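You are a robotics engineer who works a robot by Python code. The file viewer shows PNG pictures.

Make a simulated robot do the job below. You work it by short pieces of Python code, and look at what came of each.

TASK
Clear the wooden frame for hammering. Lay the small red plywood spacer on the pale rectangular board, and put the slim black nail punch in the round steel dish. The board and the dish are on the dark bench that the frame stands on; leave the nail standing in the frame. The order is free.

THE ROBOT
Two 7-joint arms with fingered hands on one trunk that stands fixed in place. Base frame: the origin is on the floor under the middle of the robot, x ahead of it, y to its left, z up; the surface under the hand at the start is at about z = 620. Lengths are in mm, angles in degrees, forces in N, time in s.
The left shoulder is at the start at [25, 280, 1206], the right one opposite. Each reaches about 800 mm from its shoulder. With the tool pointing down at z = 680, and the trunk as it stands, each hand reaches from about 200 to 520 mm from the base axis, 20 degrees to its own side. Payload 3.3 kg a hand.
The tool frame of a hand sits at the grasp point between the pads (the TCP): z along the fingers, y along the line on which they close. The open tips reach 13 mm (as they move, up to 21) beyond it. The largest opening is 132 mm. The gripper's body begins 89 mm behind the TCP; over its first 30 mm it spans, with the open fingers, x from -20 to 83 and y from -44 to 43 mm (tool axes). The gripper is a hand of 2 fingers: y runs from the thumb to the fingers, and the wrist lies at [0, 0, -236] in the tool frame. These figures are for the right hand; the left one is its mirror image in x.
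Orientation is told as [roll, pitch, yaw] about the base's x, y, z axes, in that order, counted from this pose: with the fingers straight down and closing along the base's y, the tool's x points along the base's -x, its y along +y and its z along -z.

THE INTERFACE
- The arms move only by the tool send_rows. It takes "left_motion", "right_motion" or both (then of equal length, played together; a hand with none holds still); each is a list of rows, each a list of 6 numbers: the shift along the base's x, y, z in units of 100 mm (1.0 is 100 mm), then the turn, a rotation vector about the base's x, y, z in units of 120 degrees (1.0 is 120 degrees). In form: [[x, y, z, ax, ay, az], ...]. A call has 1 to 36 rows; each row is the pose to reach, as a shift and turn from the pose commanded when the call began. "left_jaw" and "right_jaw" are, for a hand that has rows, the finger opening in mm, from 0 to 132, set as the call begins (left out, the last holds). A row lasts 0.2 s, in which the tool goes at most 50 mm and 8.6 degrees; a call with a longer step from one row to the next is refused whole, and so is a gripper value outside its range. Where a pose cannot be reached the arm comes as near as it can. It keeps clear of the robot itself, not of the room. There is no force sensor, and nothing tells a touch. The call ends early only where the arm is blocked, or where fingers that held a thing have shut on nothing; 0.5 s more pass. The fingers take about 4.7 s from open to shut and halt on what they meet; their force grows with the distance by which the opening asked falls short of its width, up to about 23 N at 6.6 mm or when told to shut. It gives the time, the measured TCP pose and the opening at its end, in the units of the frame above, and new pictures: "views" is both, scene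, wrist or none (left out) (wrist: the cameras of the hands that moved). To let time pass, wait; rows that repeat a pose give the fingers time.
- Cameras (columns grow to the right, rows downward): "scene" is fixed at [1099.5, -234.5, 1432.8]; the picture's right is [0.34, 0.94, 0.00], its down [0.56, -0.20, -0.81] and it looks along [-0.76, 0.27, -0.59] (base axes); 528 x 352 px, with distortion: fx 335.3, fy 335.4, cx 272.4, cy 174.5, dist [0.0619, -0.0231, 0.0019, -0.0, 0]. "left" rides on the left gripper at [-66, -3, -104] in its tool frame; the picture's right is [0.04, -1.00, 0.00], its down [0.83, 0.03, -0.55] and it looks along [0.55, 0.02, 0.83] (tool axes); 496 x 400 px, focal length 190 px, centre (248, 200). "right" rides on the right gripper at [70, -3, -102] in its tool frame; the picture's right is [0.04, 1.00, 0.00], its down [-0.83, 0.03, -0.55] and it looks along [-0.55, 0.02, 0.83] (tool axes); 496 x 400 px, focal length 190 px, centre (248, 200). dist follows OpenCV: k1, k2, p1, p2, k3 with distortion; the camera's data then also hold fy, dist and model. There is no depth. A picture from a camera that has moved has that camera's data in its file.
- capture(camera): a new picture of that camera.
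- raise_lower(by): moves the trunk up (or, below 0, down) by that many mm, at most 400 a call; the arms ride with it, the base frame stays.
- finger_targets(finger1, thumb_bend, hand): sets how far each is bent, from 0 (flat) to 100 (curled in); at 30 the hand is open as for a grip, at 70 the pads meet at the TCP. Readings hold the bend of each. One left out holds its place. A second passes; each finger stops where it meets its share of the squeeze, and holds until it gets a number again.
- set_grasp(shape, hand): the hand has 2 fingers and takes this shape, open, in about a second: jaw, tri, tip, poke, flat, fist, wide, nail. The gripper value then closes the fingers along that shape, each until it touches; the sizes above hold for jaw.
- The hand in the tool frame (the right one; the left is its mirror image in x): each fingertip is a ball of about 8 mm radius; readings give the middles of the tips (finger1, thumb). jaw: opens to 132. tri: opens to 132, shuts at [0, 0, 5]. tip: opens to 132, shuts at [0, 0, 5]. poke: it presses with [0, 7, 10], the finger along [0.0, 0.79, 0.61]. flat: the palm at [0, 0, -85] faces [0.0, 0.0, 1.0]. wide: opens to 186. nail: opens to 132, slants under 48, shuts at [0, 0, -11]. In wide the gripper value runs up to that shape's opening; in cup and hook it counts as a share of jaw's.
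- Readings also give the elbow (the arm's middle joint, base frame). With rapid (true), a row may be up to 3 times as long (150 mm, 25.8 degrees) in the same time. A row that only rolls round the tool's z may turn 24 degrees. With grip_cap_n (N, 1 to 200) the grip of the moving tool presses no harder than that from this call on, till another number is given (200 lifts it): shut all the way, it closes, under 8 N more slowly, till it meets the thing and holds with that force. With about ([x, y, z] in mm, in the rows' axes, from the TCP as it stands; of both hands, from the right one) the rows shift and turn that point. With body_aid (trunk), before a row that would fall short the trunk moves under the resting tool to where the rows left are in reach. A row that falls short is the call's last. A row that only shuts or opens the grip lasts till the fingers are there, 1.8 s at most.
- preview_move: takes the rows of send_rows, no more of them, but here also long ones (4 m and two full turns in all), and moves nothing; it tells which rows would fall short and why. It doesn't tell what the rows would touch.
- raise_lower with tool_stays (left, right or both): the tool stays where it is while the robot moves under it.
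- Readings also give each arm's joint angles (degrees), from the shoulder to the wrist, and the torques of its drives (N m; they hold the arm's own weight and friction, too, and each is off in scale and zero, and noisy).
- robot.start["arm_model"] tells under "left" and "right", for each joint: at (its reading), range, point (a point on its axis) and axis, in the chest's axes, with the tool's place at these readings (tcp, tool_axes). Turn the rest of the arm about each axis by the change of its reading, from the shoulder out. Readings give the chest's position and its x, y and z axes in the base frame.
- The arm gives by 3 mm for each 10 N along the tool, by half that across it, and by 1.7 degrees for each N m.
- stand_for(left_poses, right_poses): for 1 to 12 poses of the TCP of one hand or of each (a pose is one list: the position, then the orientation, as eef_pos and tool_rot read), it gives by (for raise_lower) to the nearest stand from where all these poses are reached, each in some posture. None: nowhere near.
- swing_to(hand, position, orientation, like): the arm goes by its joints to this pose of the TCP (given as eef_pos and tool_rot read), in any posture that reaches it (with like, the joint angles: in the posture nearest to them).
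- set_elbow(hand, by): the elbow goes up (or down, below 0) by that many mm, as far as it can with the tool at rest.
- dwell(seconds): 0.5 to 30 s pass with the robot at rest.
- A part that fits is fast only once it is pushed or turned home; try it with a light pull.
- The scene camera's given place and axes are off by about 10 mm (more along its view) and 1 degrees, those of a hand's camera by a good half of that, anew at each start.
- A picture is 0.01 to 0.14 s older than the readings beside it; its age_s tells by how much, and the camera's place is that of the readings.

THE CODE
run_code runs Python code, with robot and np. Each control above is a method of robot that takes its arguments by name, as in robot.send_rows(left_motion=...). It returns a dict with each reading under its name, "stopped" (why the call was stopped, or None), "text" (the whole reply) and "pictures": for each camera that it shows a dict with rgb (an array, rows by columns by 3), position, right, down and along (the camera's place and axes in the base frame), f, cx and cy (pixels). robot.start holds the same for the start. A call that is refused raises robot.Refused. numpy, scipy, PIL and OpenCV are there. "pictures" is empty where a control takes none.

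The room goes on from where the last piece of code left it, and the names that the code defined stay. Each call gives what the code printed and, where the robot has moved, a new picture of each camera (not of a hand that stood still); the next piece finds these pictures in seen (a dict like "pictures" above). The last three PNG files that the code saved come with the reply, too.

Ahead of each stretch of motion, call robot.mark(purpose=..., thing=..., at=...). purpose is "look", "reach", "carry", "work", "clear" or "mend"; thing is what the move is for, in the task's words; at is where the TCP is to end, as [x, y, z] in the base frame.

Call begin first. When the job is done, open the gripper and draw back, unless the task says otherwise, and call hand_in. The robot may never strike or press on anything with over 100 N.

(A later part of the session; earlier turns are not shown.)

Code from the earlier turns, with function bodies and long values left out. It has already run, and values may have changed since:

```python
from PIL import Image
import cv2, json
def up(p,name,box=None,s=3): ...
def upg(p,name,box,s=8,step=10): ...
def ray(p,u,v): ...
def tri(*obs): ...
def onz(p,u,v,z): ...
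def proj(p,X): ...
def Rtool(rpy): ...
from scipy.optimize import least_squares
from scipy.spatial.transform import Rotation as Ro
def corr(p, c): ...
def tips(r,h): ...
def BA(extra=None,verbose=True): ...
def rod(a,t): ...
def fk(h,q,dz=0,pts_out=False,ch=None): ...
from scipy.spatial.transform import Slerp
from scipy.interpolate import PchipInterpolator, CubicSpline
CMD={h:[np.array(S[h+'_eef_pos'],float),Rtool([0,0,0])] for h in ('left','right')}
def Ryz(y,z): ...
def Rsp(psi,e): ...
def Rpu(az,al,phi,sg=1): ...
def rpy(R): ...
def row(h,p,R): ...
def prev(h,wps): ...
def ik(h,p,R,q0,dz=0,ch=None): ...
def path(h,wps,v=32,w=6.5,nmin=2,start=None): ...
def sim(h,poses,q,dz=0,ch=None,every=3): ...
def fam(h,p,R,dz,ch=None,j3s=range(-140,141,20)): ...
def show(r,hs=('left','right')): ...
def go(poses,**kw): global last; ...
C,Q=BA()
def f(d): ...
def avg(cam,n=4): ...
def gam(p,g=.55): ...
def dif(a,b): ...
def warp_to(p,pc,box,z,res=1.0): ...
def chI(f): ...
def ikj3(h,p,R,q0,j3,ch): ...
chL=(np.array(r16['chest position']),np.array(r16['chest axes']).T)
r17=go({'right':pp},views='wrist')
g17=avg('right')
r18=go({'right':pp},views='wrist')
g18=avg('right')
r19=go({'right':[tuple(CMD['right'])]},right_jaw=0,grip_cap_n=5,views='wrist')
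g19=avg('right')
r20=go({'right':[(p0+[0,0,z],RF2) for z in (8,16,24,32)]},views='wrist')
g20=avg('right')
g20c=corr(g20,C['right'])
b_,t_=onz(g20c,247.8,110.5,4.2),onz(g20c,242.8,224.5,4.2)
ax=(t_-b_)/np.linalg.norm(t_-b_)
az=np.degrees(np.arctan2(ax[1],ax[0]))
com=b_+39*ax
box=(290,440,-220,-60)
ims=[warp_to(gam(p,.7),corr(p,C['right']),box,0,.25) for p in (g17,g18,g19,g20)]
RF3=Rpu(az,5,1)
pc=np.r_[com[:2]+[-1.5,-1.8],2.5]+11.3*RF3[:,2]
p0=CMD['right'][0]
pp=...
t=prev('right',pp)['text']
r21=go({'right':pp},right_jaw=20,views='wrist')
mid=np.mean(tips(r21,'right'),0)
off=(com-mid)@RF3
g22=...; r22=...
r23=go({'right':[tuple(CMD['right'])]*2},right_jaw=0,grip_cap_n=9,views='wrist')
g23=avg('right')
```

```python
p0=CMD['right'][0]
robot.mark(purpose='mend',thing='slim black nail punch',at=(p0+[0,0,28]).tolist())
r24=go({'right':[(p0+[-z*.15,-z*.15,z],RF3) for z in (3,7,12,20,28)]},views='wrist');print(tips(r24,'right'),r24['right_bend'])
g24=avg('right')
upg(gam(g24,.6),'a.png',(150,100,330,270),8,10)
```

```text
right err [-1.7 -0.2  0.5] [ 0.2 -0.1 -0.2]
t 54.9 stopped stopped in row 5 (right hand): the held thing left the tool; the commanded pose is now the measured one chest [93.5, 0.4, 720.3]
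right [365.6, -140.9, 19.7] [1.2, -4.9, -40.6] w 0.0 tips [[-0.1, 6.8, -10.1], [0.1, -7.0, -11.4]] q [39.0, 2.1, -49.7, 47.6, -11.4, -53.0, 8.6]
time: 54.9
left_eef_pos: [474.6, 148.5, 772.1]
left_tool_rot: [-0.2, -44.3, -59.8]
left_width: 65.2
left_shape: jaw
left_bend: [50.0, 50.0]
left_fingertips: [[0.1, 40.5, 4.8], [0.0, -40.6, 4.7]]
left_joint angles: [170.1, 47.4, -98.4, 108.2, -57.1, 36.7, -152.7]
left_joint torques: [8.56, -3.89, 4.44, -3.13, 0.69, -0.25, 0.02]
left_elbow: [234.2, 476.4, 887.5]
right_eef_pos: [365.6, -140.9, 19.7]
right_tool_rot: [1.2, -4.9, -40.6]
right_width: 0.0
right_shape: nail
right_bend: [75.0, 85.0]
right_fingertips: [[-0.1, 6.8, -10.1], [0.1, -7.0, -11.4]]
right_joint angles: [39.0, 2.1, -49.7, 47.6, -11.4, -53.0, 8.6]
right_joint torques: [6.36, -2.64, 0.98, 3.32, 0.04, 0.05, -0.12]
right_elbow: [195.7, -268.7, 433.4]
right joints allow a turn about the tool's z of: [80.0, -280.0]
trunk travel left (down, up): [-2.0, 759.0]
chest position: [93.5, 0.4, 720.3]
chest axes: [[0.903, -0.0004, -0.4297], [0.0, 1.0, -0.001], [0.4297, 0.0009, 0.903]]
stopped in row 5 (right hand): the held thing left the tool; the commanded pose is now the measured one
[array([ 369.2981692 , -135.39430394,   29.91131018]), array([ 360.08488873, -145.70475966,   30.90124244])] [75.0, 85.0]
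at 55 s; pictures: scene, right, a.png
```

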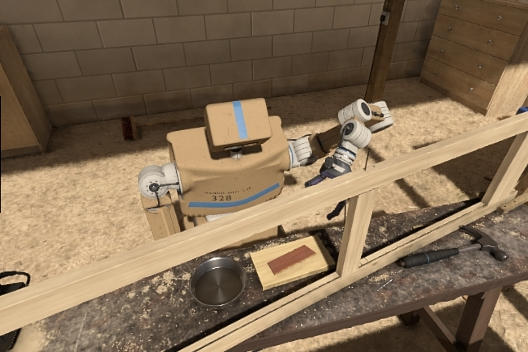

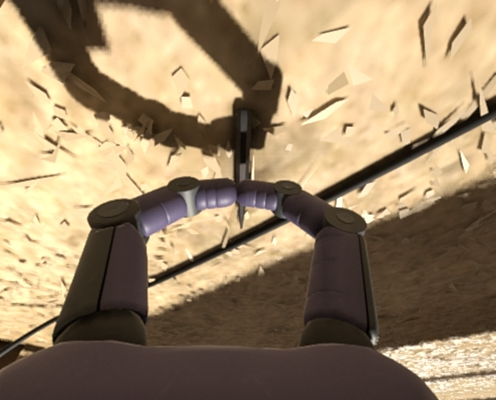

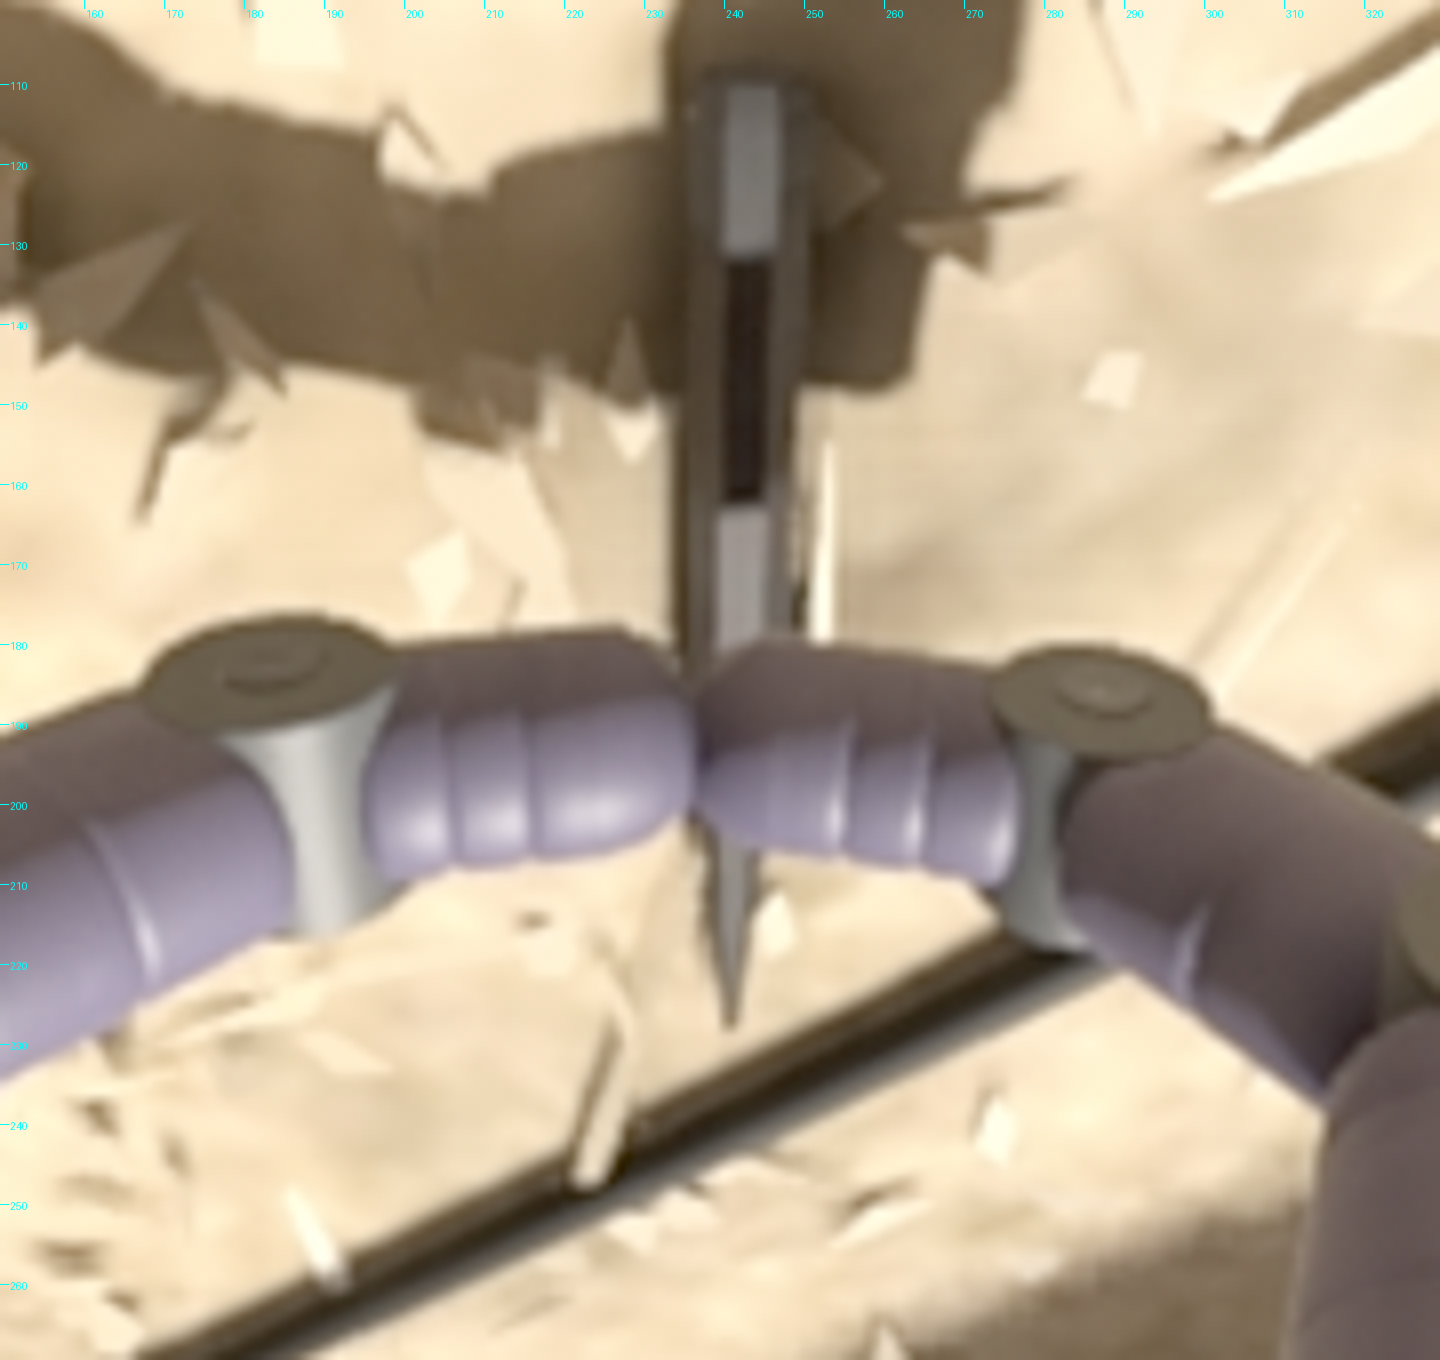

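```python
CMD['right']=[np.array(r24['right_eef_pos'],float),Rtool(r24['right_tool_rot'])]
g24c=corr(g24,C['right'])
b_,t_=onz(g24c,243.4,109,4.2),onz(g24c,240.7,227.8,4.2);ax=(t_-b_)/np.linalg.norm(t_-b_)
az=np.degrees(np.arctan2(ax[1],ax[0]));com=b_+38*ax;print(b_,t_,np.linalg.norm(t_-b_),az,com)
RF3=Rpu(az,5,1)
pc=np.r_[com[:2]+[-1.5,-2],10]+11.3*RF3[:,2]
p0=CMD['right'][0]
pp=[(np.r_[p0[:2]+(pc[:2]-p0[:2])*a,p0[2]+(pc[2]-p0[2])*b],RF3) for a,b in ((.3,.04),(.7,.16),(1,.38),(1,.65),(1,.88),(1,1))]
t=prev('right',pp)['text'];print(t)
assert 'every row' in t
robot.mark(purpose='mend',thing='slim black nail punch',at=pc.tolist())
r25=go({'right':pp},right_jaw=19,views='wrist');print(r25['right_joint torques'],tips(r25,'right'),r25['right_bend'])
g25=avg('right');upg(gam(g25,.6),'a.png',(150,100,330,270),8,10)
```

```text
[ 337.6 -113.     4.2] [ 414.5 -178.5    4.2] 101.01415742360076 -40.422880360091696 [ 366.52861827 -137.64011049    4.2       ]
every row is in reach
right fingertips at the last pose, as now bent (base frame): [[370.0, -135.0, 10.0], [361.0, -145.0, 11.0]]
right err [0.9 0.  2.5] [ 0.1  0.  -0.1]
t 57.3 stopped None chest [93.0, 0.7, 720.3]
right [366.8, -140.1, 1.2] [1.1, -4.9, -40.6] w 18.4 tips [[1.0, 16.8, -10.7], [0.2, -17.8, -11.6]] q [42.2, -2.4, -50.4, 34.1, -9.2, -45.2, 6.8]
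[6.11, -2.48, 0.98, 3.77, 0.02, -0.09, -0.07] [array([ 376.12608513, -126.24156037,   12.0948514 ]), array([ 354.1921201 , -153.02624486,   12.39792652])] [70.0, 54.0]
at 57 s; pictures: scene, right, a.png
```

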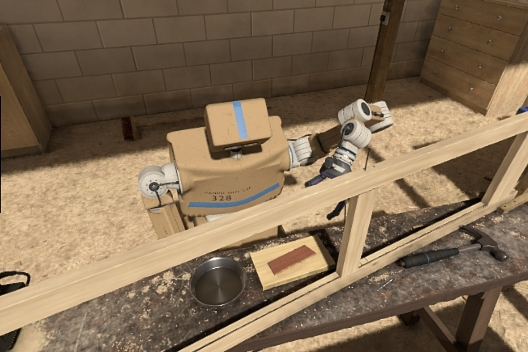

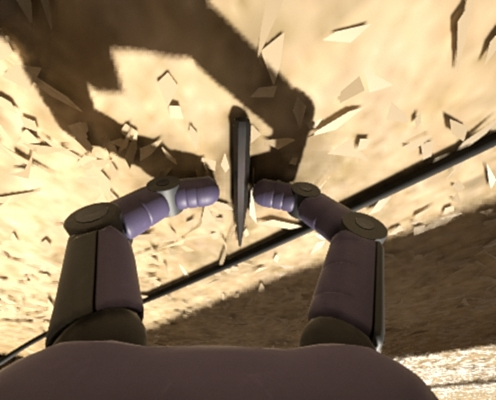

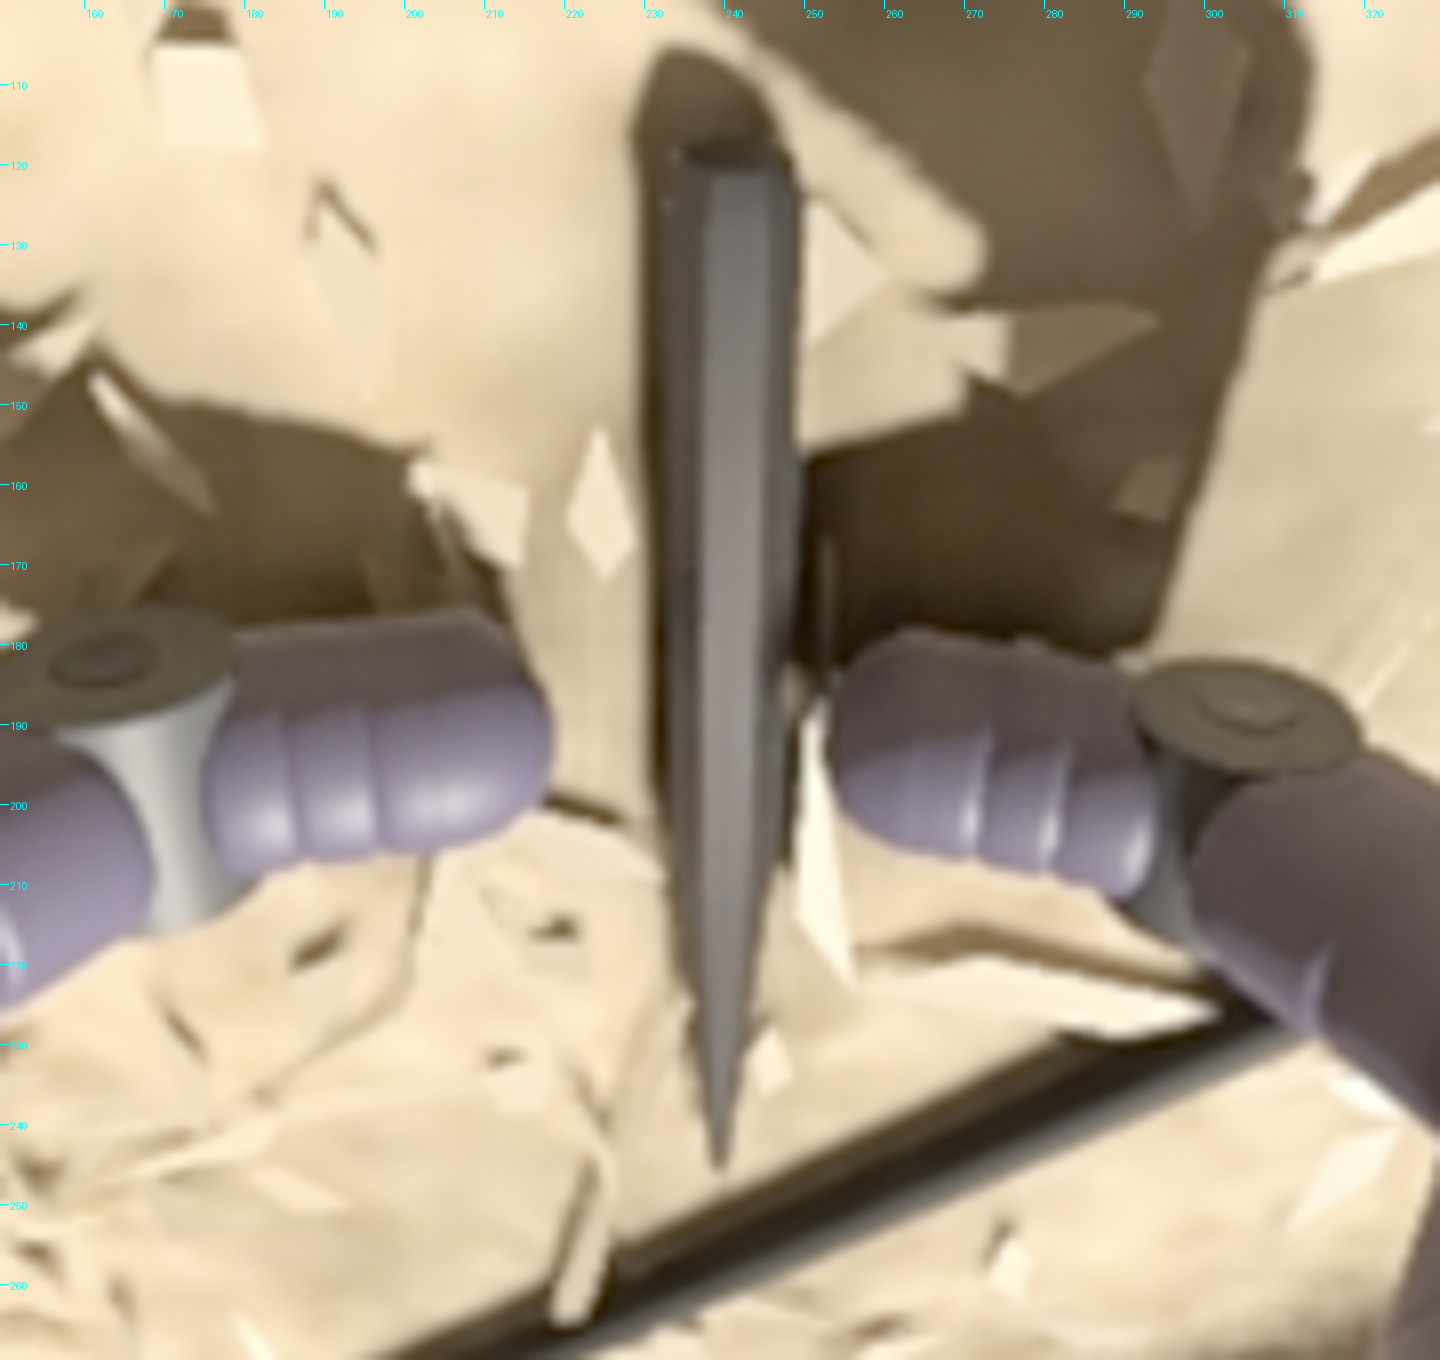

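```python
g18c=corr(g18,C['right'])
sift=cv2.SIFT_create(contrastThreshold=.02)
def gray(p): return cv2.resize(cv2.cvtColor(np.clip(p['rgb'],0,255).astype(np.uint8),cv2.COLOR_RGB2GRAY),None,fx=2,fy=2,interpolation=cv2.INTER_CUBIC)
mask=np.zeros((800,992),np.uint8);mask[:340,:]=255;mask[340:430,740:]=255;mask[340:500,:120]=255;mask[430:520,340:430]=255;mask[430:480,500:600]=255
mask[(cv2.blur(gray(g18),(25,25))<150)]=0
k0,d0=sift.detectAndCompute(gray(g18),mask)
X0=np.array([(lambda o,d:o-d*o[2]/d[2])(*ray(g18c,k.pt[0]/2-.25,k.pt[1]/2-.25)) for k in k0])
Kc=np.array([[g18['f'],0,248],[0,g18['f'],200],[0,0,1.]])
B18=np.array([g18c['right'],g18c['down'],g18c['along']]).T
tcp_c=B18.T@(np.array(r18['right_eef_pos'])-g18c['position']);Rt_c=B18.T@Rtool(r18['right_tool_rot'])
def vpose(p):
    k,d=sift.detectAndCompute(gray(p),None)
    m=[a for a,b in cv2.BFMatcher().knnMatch(d0,d,k=2) if a.distance<.75*b.distance]
    X=X0[[a.queryIdx for a in m]];U=np.array([k[a.trainIdx].pt for a in m])/2-.25
    pc_=corr(p,C['right']);B=np.array([pc_['right'],pc_['down'],pc_['along']])
    x0=np.r_[Ro.from_matrix(B).as_rotvec(),pc_['position']]
    def f(x):
        c=Ro.from_rotvec(x[:3]).apply(X-x[3:]);return np.r_[(c[:,:2]/c[:,2:]*p['f']+[248,200]-U).ravel(),(x[:3]-x0[:3])*200]
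    s=least_squares(f,x0,loss='cauchy',f_scale=.7,x_scale=[.01]*3+[1]*3)
    Bw=Ro.from_rotvec(s.x[:3]).as_matrix().T
    return (s.x[3:]+Bw@tcp_c).round(1),rpy(Bw@Rt_c).round(1),len(m)
for nm,p,r in (('17',g17,r17),('19',g19,r19),('21',r21['pictures']['right'],r21),('22',g22,r22),('23',g23,r23),('24',g24,r24),('25',g25,r25)): print(nm,vpose(p),r['right_eef_pos'],r['right_fingertips'])
zv=vpose(g25)[0][2]
dz=float(np.clip(-3.0-zv,-5.5,-2.5));print(dz)
p0=CMD['right'][0]
robot.mark(purpose='mend',thing='slim black nail punch',at=(p0+[0,0,dz]).tolist())
r26=go({'right':[(p0+[.2,.3,dz*.6],RF3),(p0+[.4,.5,dz],RF3)]},views='wrist');print(r26['right_joint torques'],tips(r26,'right'))
g26=avg('right');print(vpose(g26));upg(gam(g26,.6),'a.png',(150,100,330,270),8,10)
```

```text
17 (array([ 373.4, -134.8,   16.6]), array([  3.5,  -4.9, -39.7]), 88) [372.9, -136.2, 15.9] [[0.5, 19.2, -11.4], [-0.5, -20.2, -11.2]]
19 (array([ 369.9, -133.7,   -4.2]), array([  1.1,  -3.7, -40. ]), 163) [369.6, -136.7, -4.6] [[-0.2, 9.2, -12.6], [0.0, -11.8, -13.4]]
21 (array([ 375.6, -132.5,   -4.6]), array([  1.3,  -4.5, -40.4]), 144) [374.8, -133.9, -4.9] [[-0.2, 19.1, -11.8], [0.5, -17.0, -13.1]]
22 (array([ 374.1, -134.6,   -5.8]), array([  1. ,  -4.6, -40.5]), 135) [373.1, -135.3, -5.5] [[-0.2, 16.0, -13.6], [-0.1, -14.2, -15.0]]
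23 (array([ 372.4, -136.7,   -7. ]), array([  0.9,  -4.7, -40.5]), 123) [371.8, -138.1, -7.0] [[0.0, 11.6, -15.6], [-0.5, -12.5, -16.4]]
24 (array([ 366. , -140. ,   20.3]), array([  1.2,  -4.8, -40.6]), 80) [365.6, -140.9, 19.7] [[-0.1, 6.8, -10.1], [0.1, -7.0, -11.4]]
25 (array([ 366.6, -139.3,    1.1]), array([  1.2,  -4.9, -40.6]), 137) [366.8, -140.1, 1.2] [[1.0, 16.8, -10.7], [0.2, -17.8, -11.6]]
-4.1
right err [ 1.  -2.9  1.8] [ 0.1  0.  -0.1]
t 58.2 stopped None chest [92.7, 0.8, 720.4]
right [367.3, -142.5, -3.6] [1.1, -4.9, -40.6] w 19.7 tips [[1.0, 16.8, -10.7], [0.2, -18.3, -11.6]] q [43.7, -4.5, -50.2, 28.4, -8.7, -42.1, 6.0]
[7.04, -3.55, 0.76, 3.13, 0.03, 0.49, -0.15] [array([ 376.62608513, -128.64156037,    7.2948514 ]), array([ 354.36741548, -155.80634412,    7.58836287])]
(array([ 367.8, -139.6,   -3.4]), array([  1.1,  -4.9, -40.6]), 137)
at 58 s; pictures: scene, right, a.png
```

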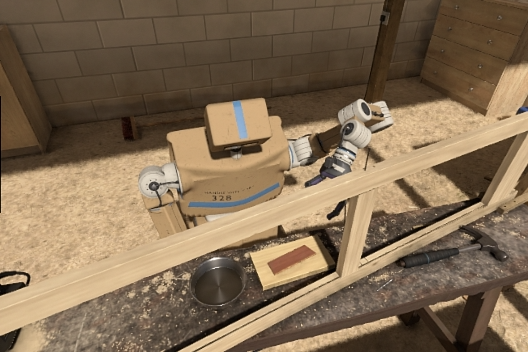

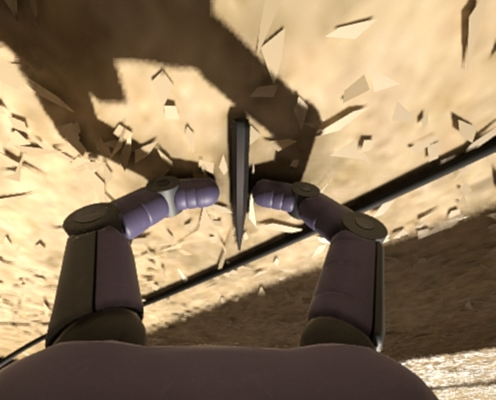

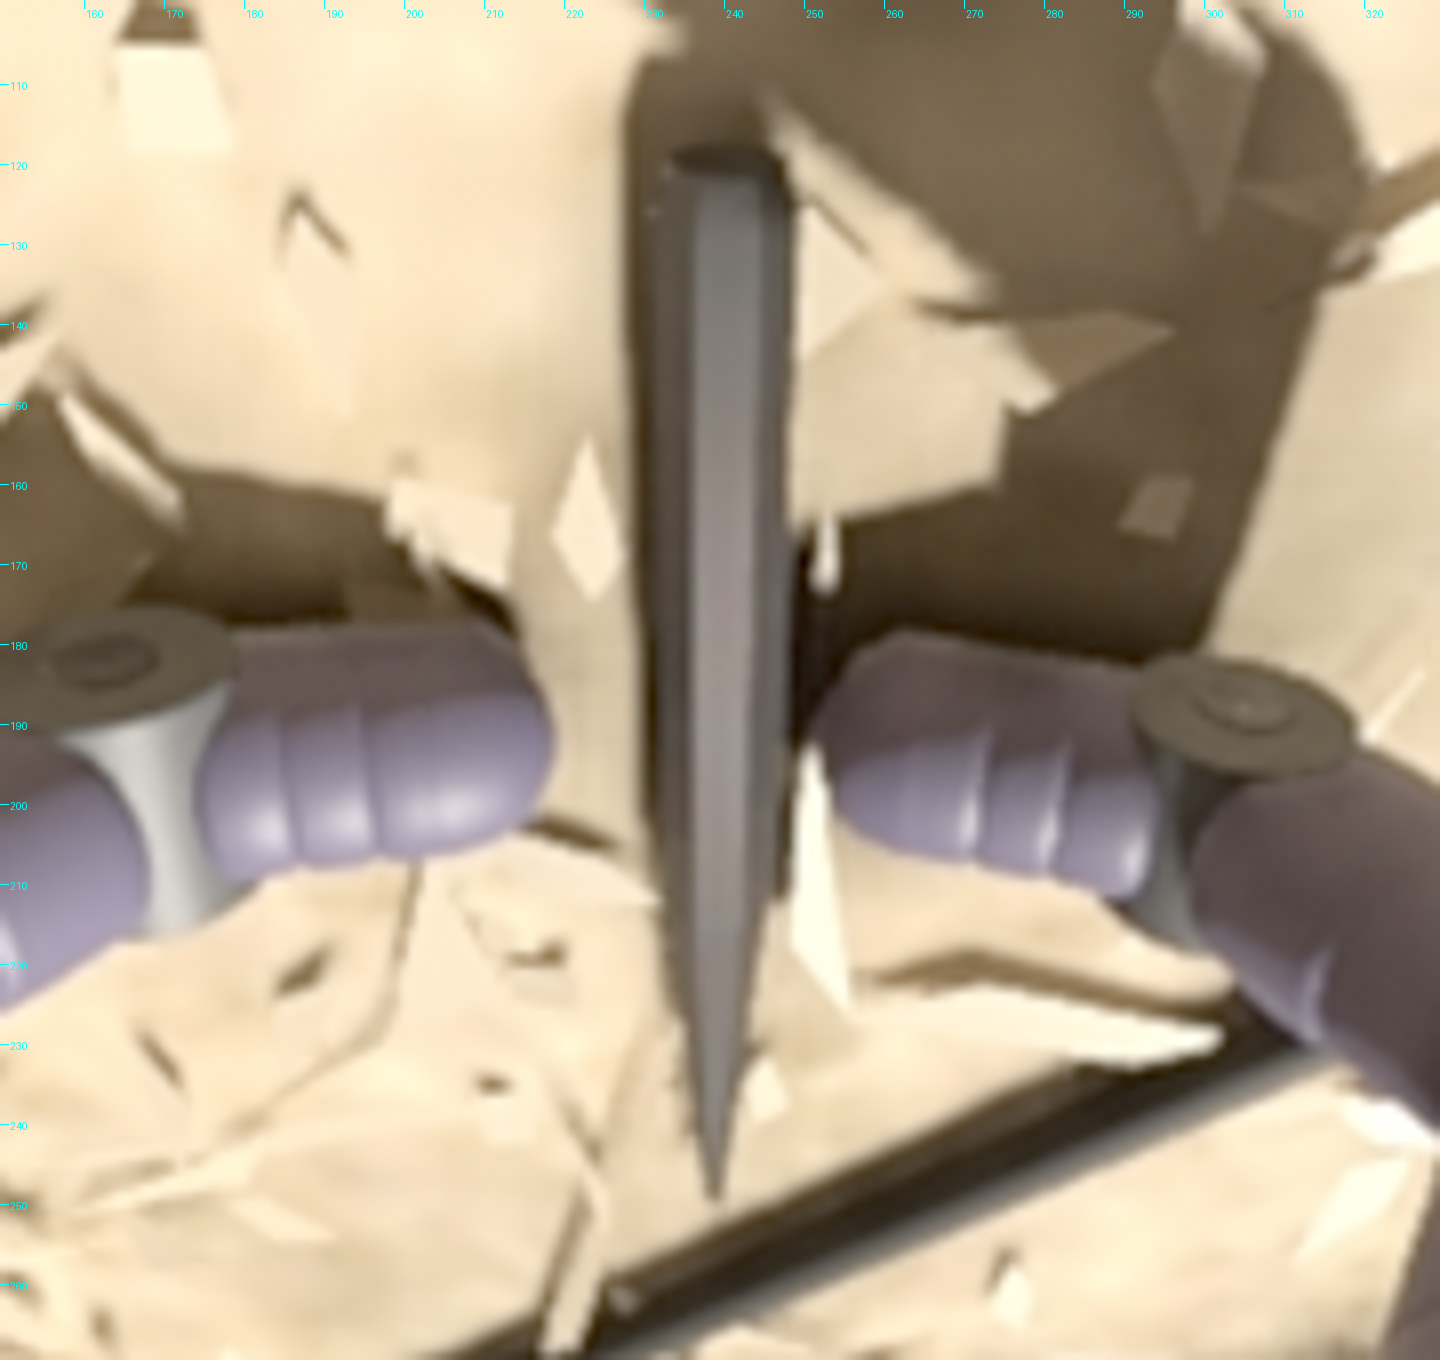

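```python
robot.mark(purpose='mend',thing='slim black nail punch',at=CMD['right'][0].tolist())
r27=go({'right':[tuple(CMD['right'])]},right_jaw=0,grip_cap_n=5,views='wrist');print(r27['right_joint torques'],tips(r27,'right'),r27['right_bend'])
g27=avg('right');print(vpose(g27));upg(gam(g27,.55),'a.png',(150,100,330,270),8,10)
```

```text
right err [ 1.1 -0.6  1.1] [ 0.3  0.  -0.1]
t 59.4 stopped None chest [93.0, 0.7, 720.3]
right [367.4, -140.2, -4.3] [1.2, -4.8, -40.6] w 6.9 tips [[0.7, 9.2, -11.7], [0.8, -11.7, -13.2]] q [43.9, -4.6, -50.2, 28.0, -8.6, -41.8, 5.9]
[5.68, -2.85, 0.26, 2.76, 0.14, -0.15, -0.15] [array([ 371.94129892, -132.30085293,    7.4898295 ]), array([ 358.17952504, -148.06731502,    8.53971167])] [74.0, 89.0]
(array([ 368.3, -138.7,   -3.7]), array([  1.3,  -4.8, -40.6]), 156)
at 59 s; pictures: scene, right, a.png
```

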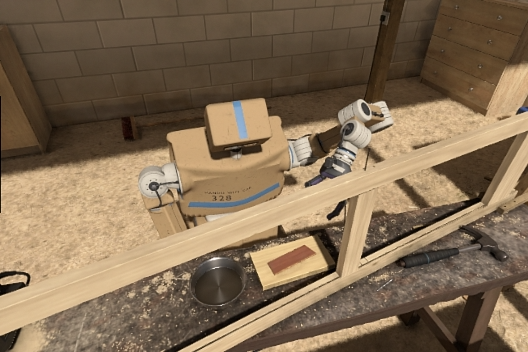

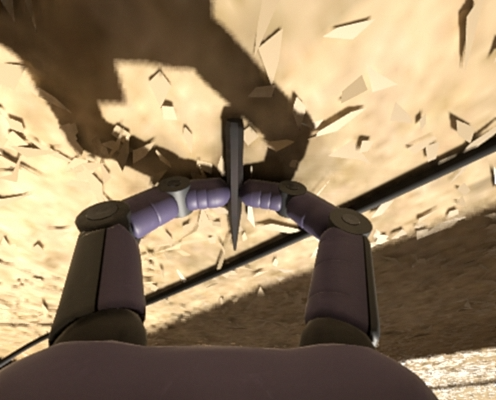

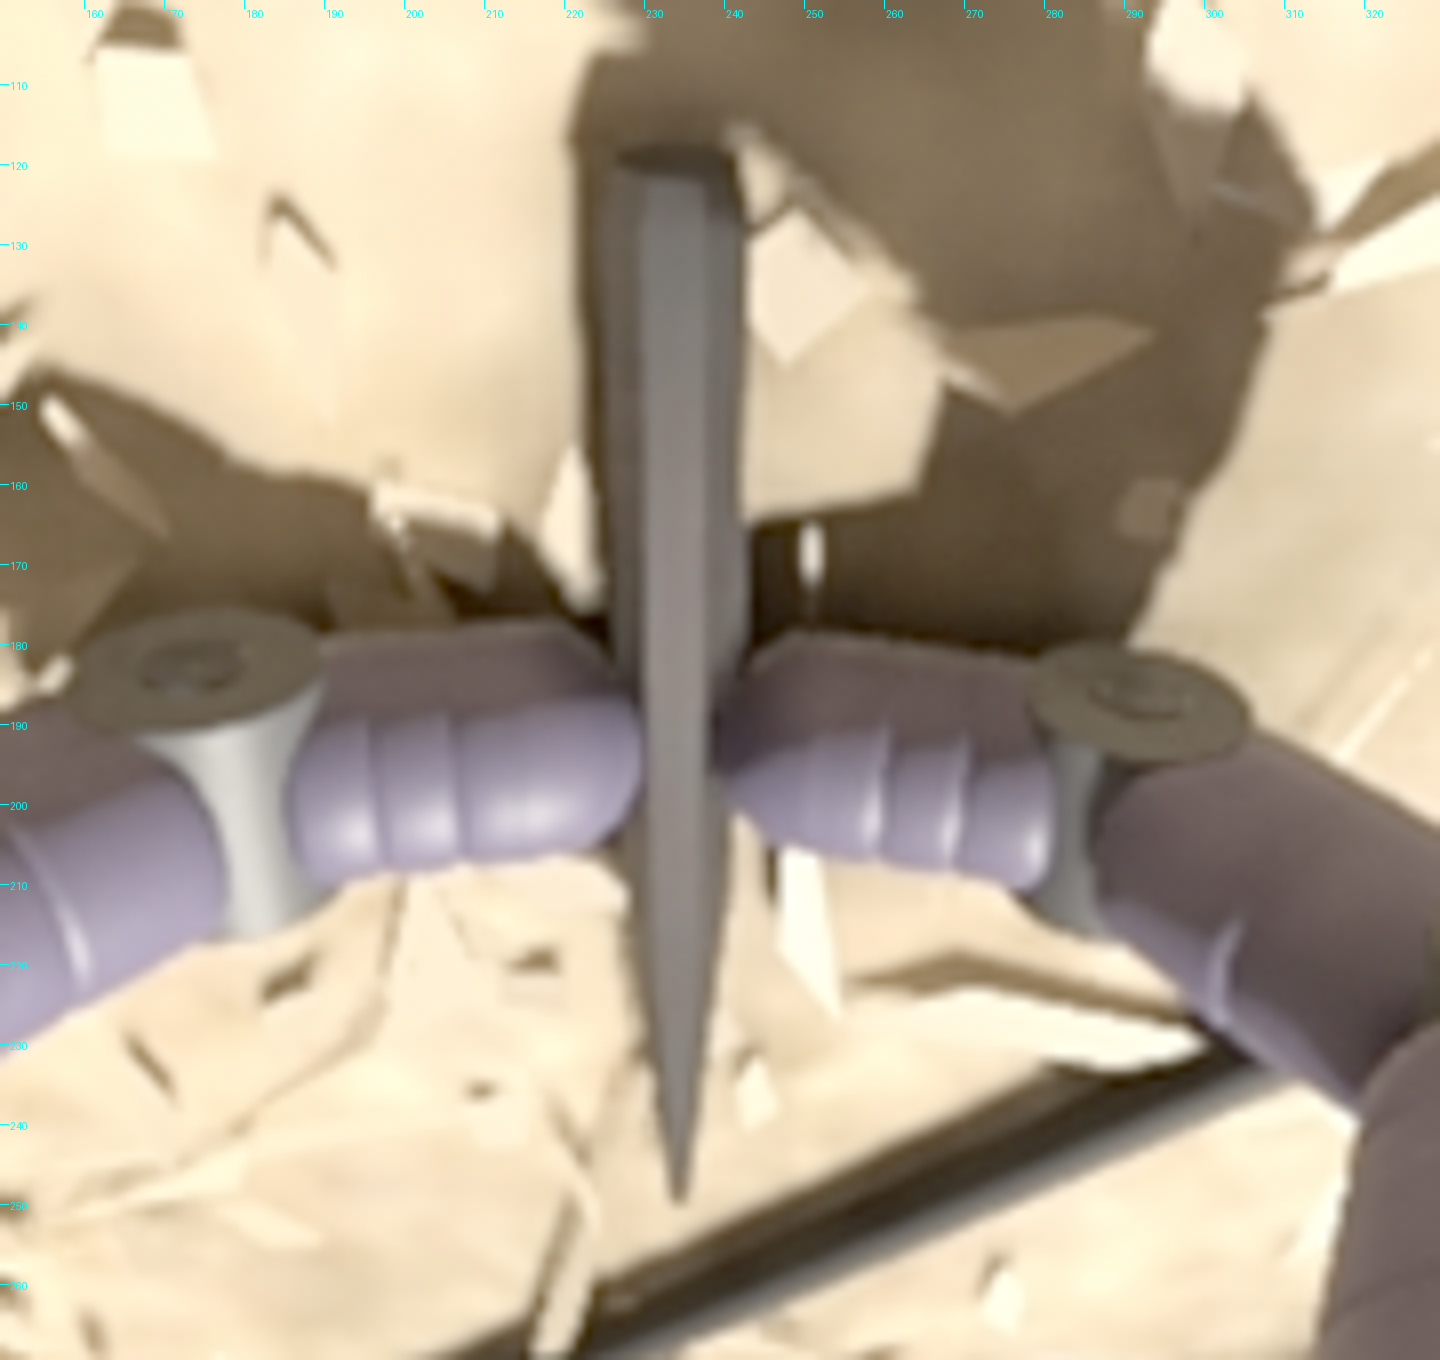

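```python
p0=CMD['right'][0]
robot.mark(purpose='mend',thing='slim black nail punch',at=(p0+[0,0,6]).tolist())
r28=go({'right':[(p0+[0,0,z],RF3) for z in (1,2,3,4,5,6)]},views='wrist');print(r28['right_joint torques'],tips(r28,'right'),r28['right_bend'])
g28=avg('right');print(vpose(g28));upg(gam(g28,.55),'a.png',(150,100,330,270),8,10)
```

```text
right err [-0.9 -1.2  0.3] [ 0.1 -0.1 -0.1]
t 60.7 stopped None chest [93.0, 0.6, 720.3]
right [365.4, -140.8, 0.9] [1.1, -5.0, -40.6] w 4.5 tips [[0.5, 9.0, -11.0], [-0.1, -11.3, -12.6]] q [42.1, -2.3, -50.4, 34.4, -9.3, -45.4, 6.8]
[6.48, -2.88, 1.15, 3.77, 0.04, 0.07, -0.14] [array([ 370.00104961, -133.17041486,   11.98466387]), array([ 357.1465363 , -148.92445286,   13.24234997])] [74.0, 59.0]
(array([ 366.7, -139.6,    1.5]), array([  1.2,  -4.8, -40.5]), 130)
at 61 s; pictures: scene, right, a.png
```

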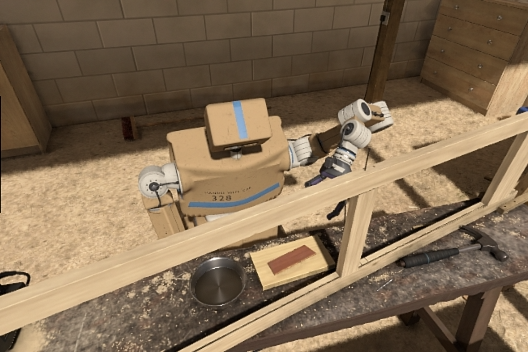

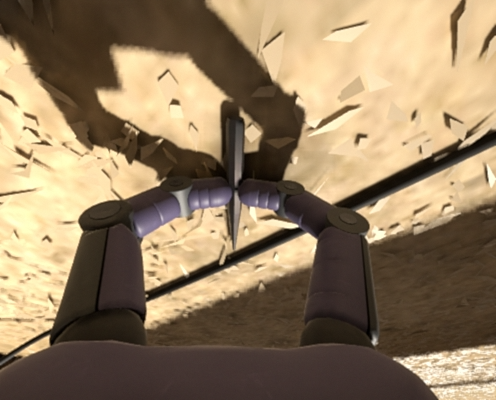

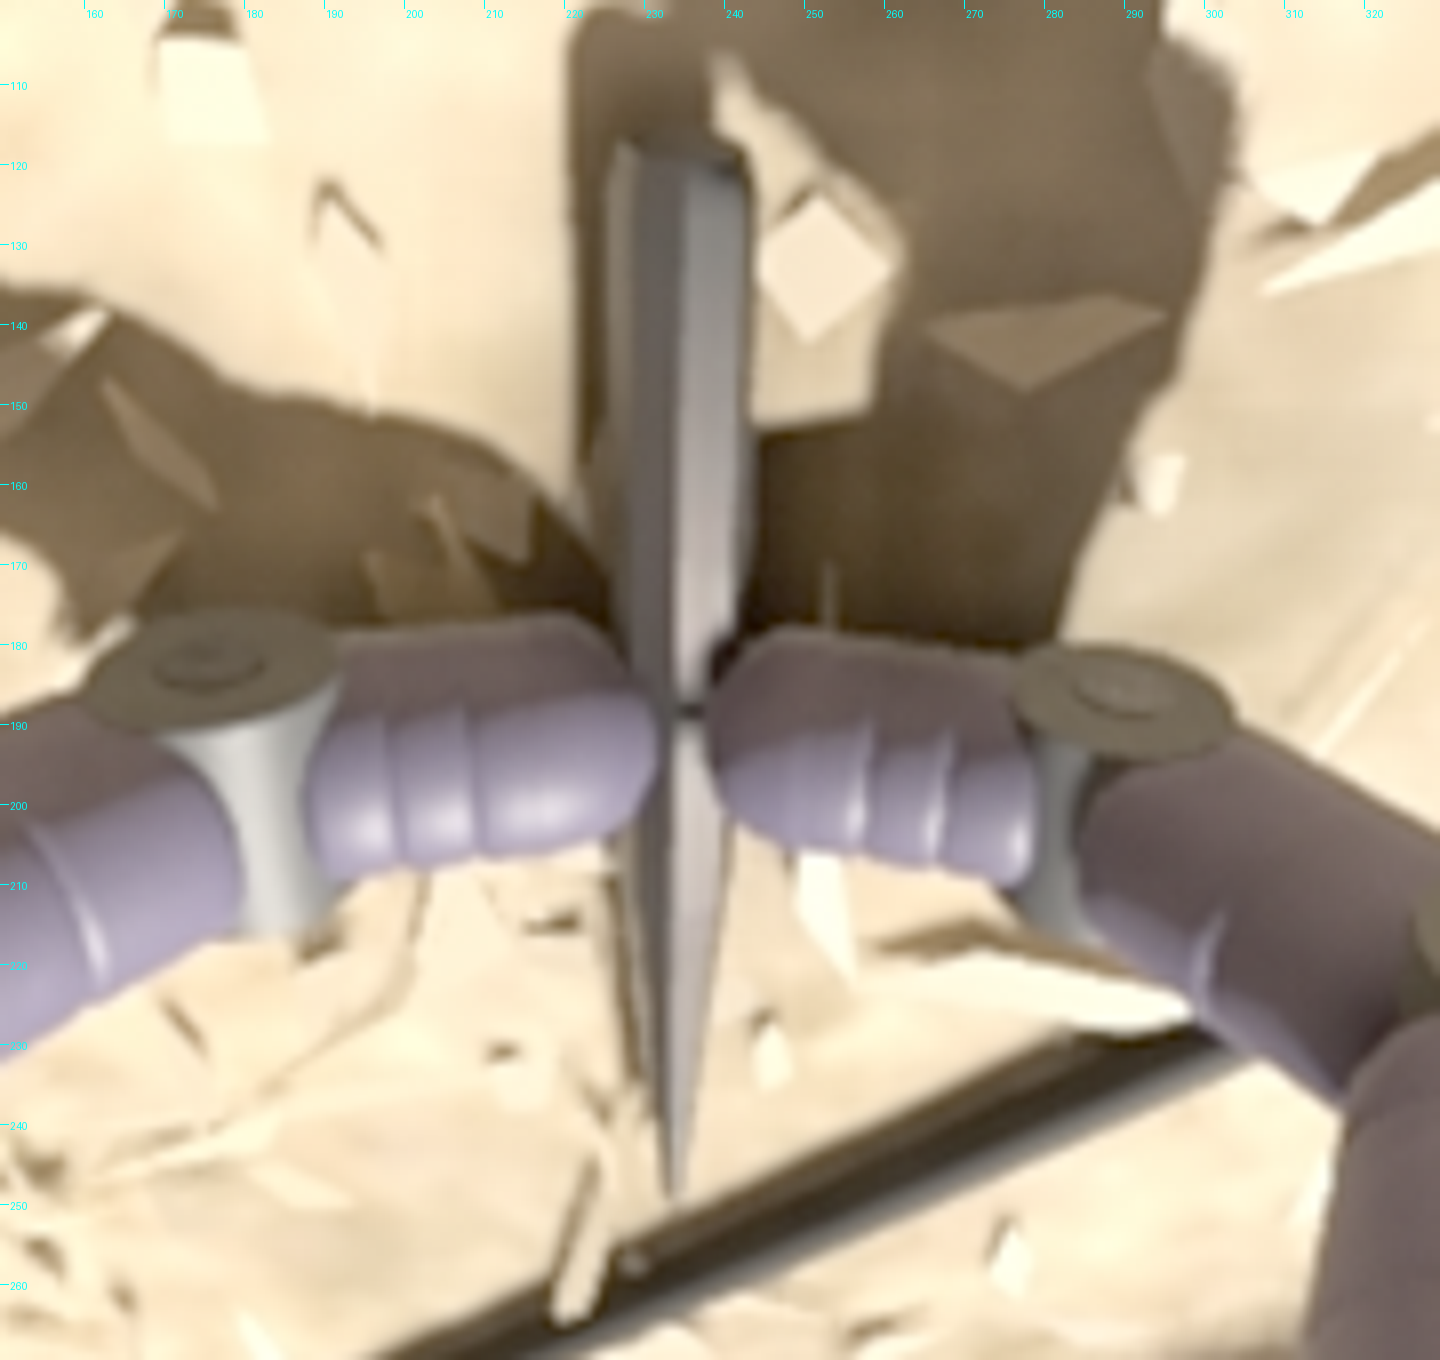

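```python
r29=robot.dwell(seconds=4);show(r29,['right'])
g29=avg('right');print(vpose(g29))
def strip(ps,name,box=(205,105,265,262),s=8,g=.55):
    ims=[np.asarray(Image.fromarray(gam(p,g)['rgb'].astype(np.uint8)).crop(box).resize(((box[2]-box[0])*s,(box[3]-box[1])*s),Image.BICUBIC)) for p in ps]
    Image.fromarray(np.hstack(ims)).save(name)
strip([g27,g28,g29],'a.png')
```

```text
t 64.7 stopped None chest [93.0, 0.6, 720.3]
right [366.0, -139.4, 2.0] [1.2, -5.0, -40.6] w 4.3 tips [[0.5, 9.0, -11.0], [-0.1, -11.3, -12.6]] q [42.1, -2.3, -50.4, 34.6, -9.3, -45.5, 6.8]
(array([ 366.8, -139.2,    2. ]), array([  1.2,  -4.8, -40.5]), 129)
at 65 s; pictures: scene, a.png
```

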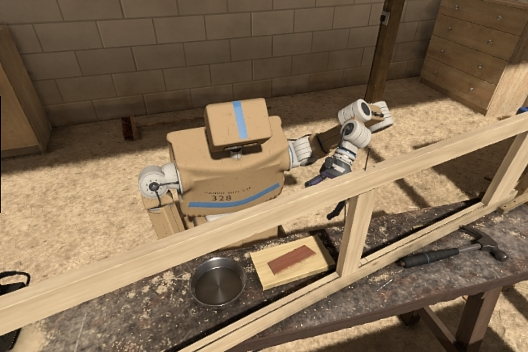

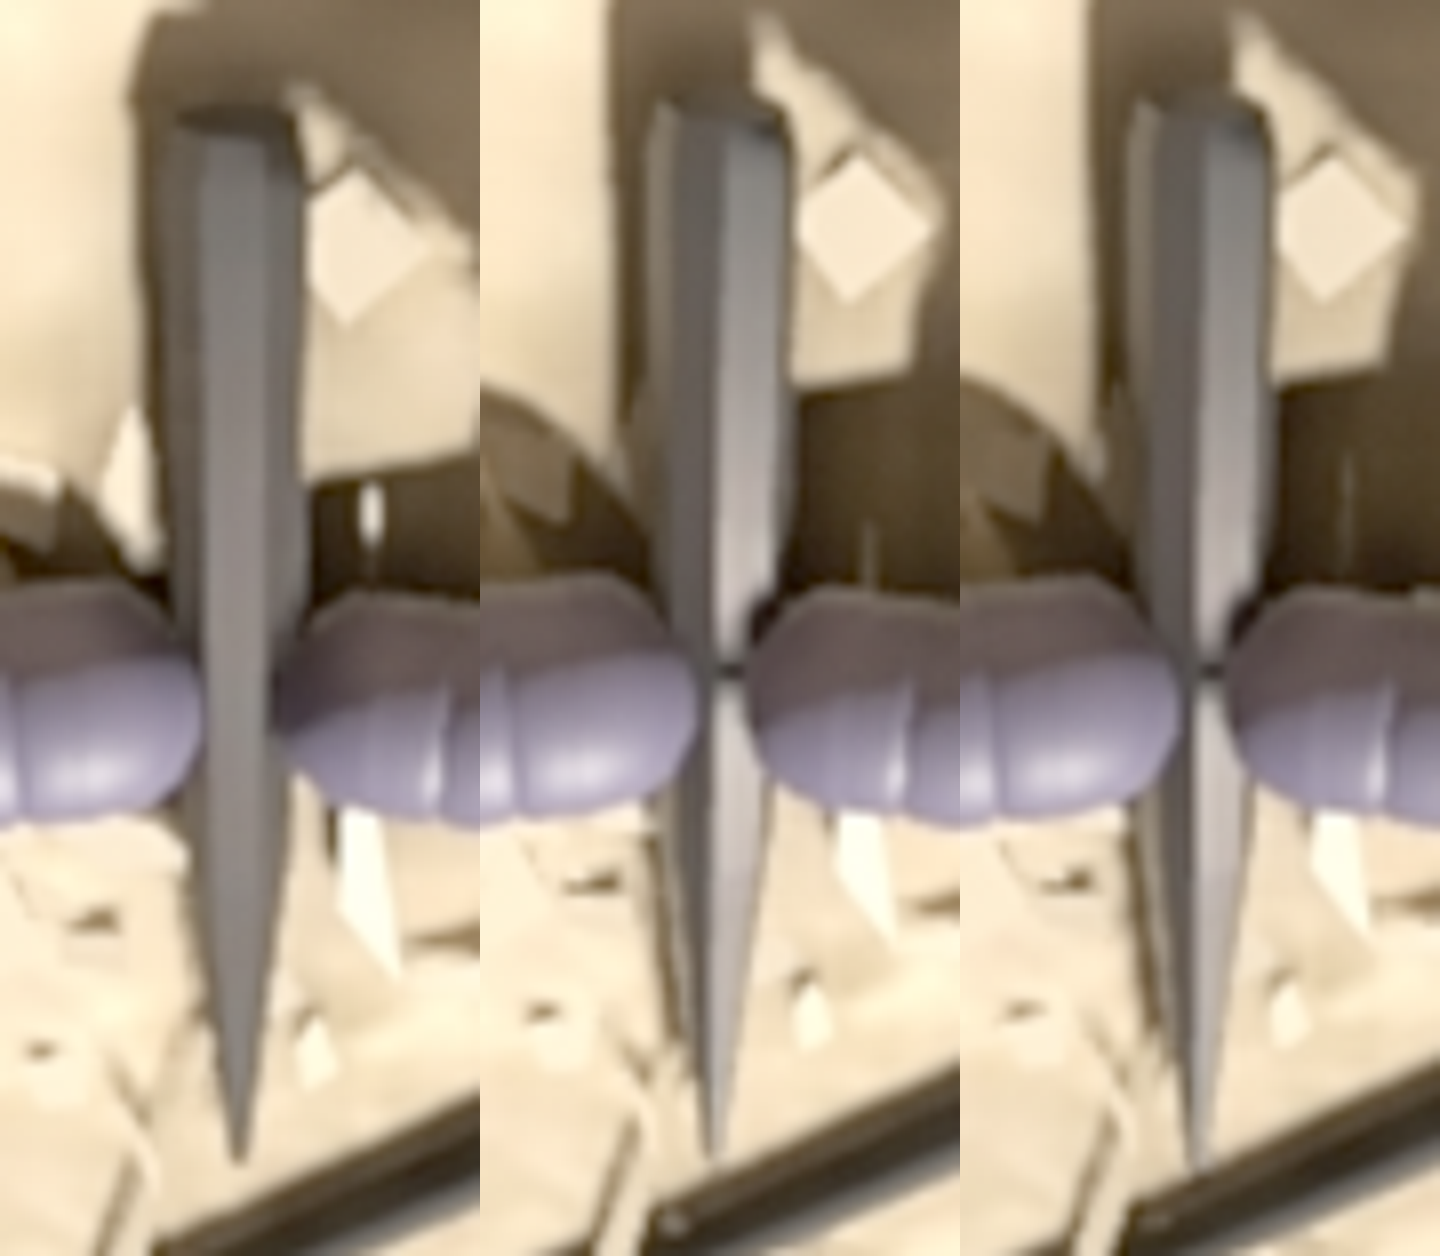

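```python
def soft(h,wps,v=18,w=4,ramp=4.):
    s0=CMD[h]
    P=np.array([s0[0]]+[np.array(p,float) for p,_ in wps]);Rs=Ro.from_matrix([s0[1]]+[R for _,R in wps])
    seg=[max(np.linalg.norm(P[i+1]-P[i])/v,np.degrees((Rs[i+1]*Rs[i].inv()).magnitude())/w,1e-3) for i in range(len(P)-1)]
    t=np.r_[0,np.cumsum(seg)];sp=PchipInterpolator(t,P);sl=Slerp(t,Rs)
    n=int(np.ceil(t[-1]+ramp));k=np.arange(n)+.5;vel=np.minimum(1,np.minimum(k,n-k)/ramp)
    tt=np.minimum(np.cumsum(vel)/vel.sum()*t[-1],t[-1])
    return [(sp(x),sl(x).as_matrix()) for x in tt]
p0=CMD['right'][0]
PU=np.array([290,-280,150.])
pp=soft('right',[(p0+[-4,-6,18],RF3),([335,-215,65],RF3),(PU,RF3)],v=16)
t=prev('right',pp)['text'];print(t,len(pp))
assert 'every row' in t
q=sim('right',pp,r29['right_joint angles'],0,chL,every=6)
robot.mark(purpose='carry',thing='slim black nail punch',at=[521,-154,626])
r30=go({'right':pp},views='wrist');print(r30['right_elbow'])
g30=avg('right');strip([g29,g30],'a.png')
```

```text
every row is in reach
right fingertips at the last pose, as now bent (base frame): [[295.0, -273.0, 162.0], [282.0, -288.0, 163.0]] 18
0 [ 366. -140.    3.] [ 42.  -2. -51.  35.  -9. -46.   7.] 0.0 elbow [ 207. -246.  442.]
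6 [ 344. -193.   51.] [ 30.  14. -44.  71. -18. -62.  10.] 0.0 elbow [ 151. -331.  430.]
12 [ 310. -257.  112.] [ 14.  22. -24.  97. -36. -71.  14.] 0.0 elbow [  82. -377.  440.]
17 [ 290. -280.  150.] [  5.  15.  -4. 108. -53. -78.  12.] 0.0 elbow [  38. -351.  440.]
right err [-0.8  0.5  1.6] [-0.2  0.1 -0. ]
t 69.3 stopped None chest [93.5, -0.1, 720.4]
right [289.2, -279.5, 151.6] [0.8, -5.0, -40.5] w 4.3 tips [[0.5, 9.0, -11.0], [-0.1, -11.3, -12.6]] q [6.3, 13.6, -2.6, 108.1, -55.9, -79.3, 13.6]
[41.5, -345.7, 439.9]
at 69 s; pictures: scene, right, a.png
```

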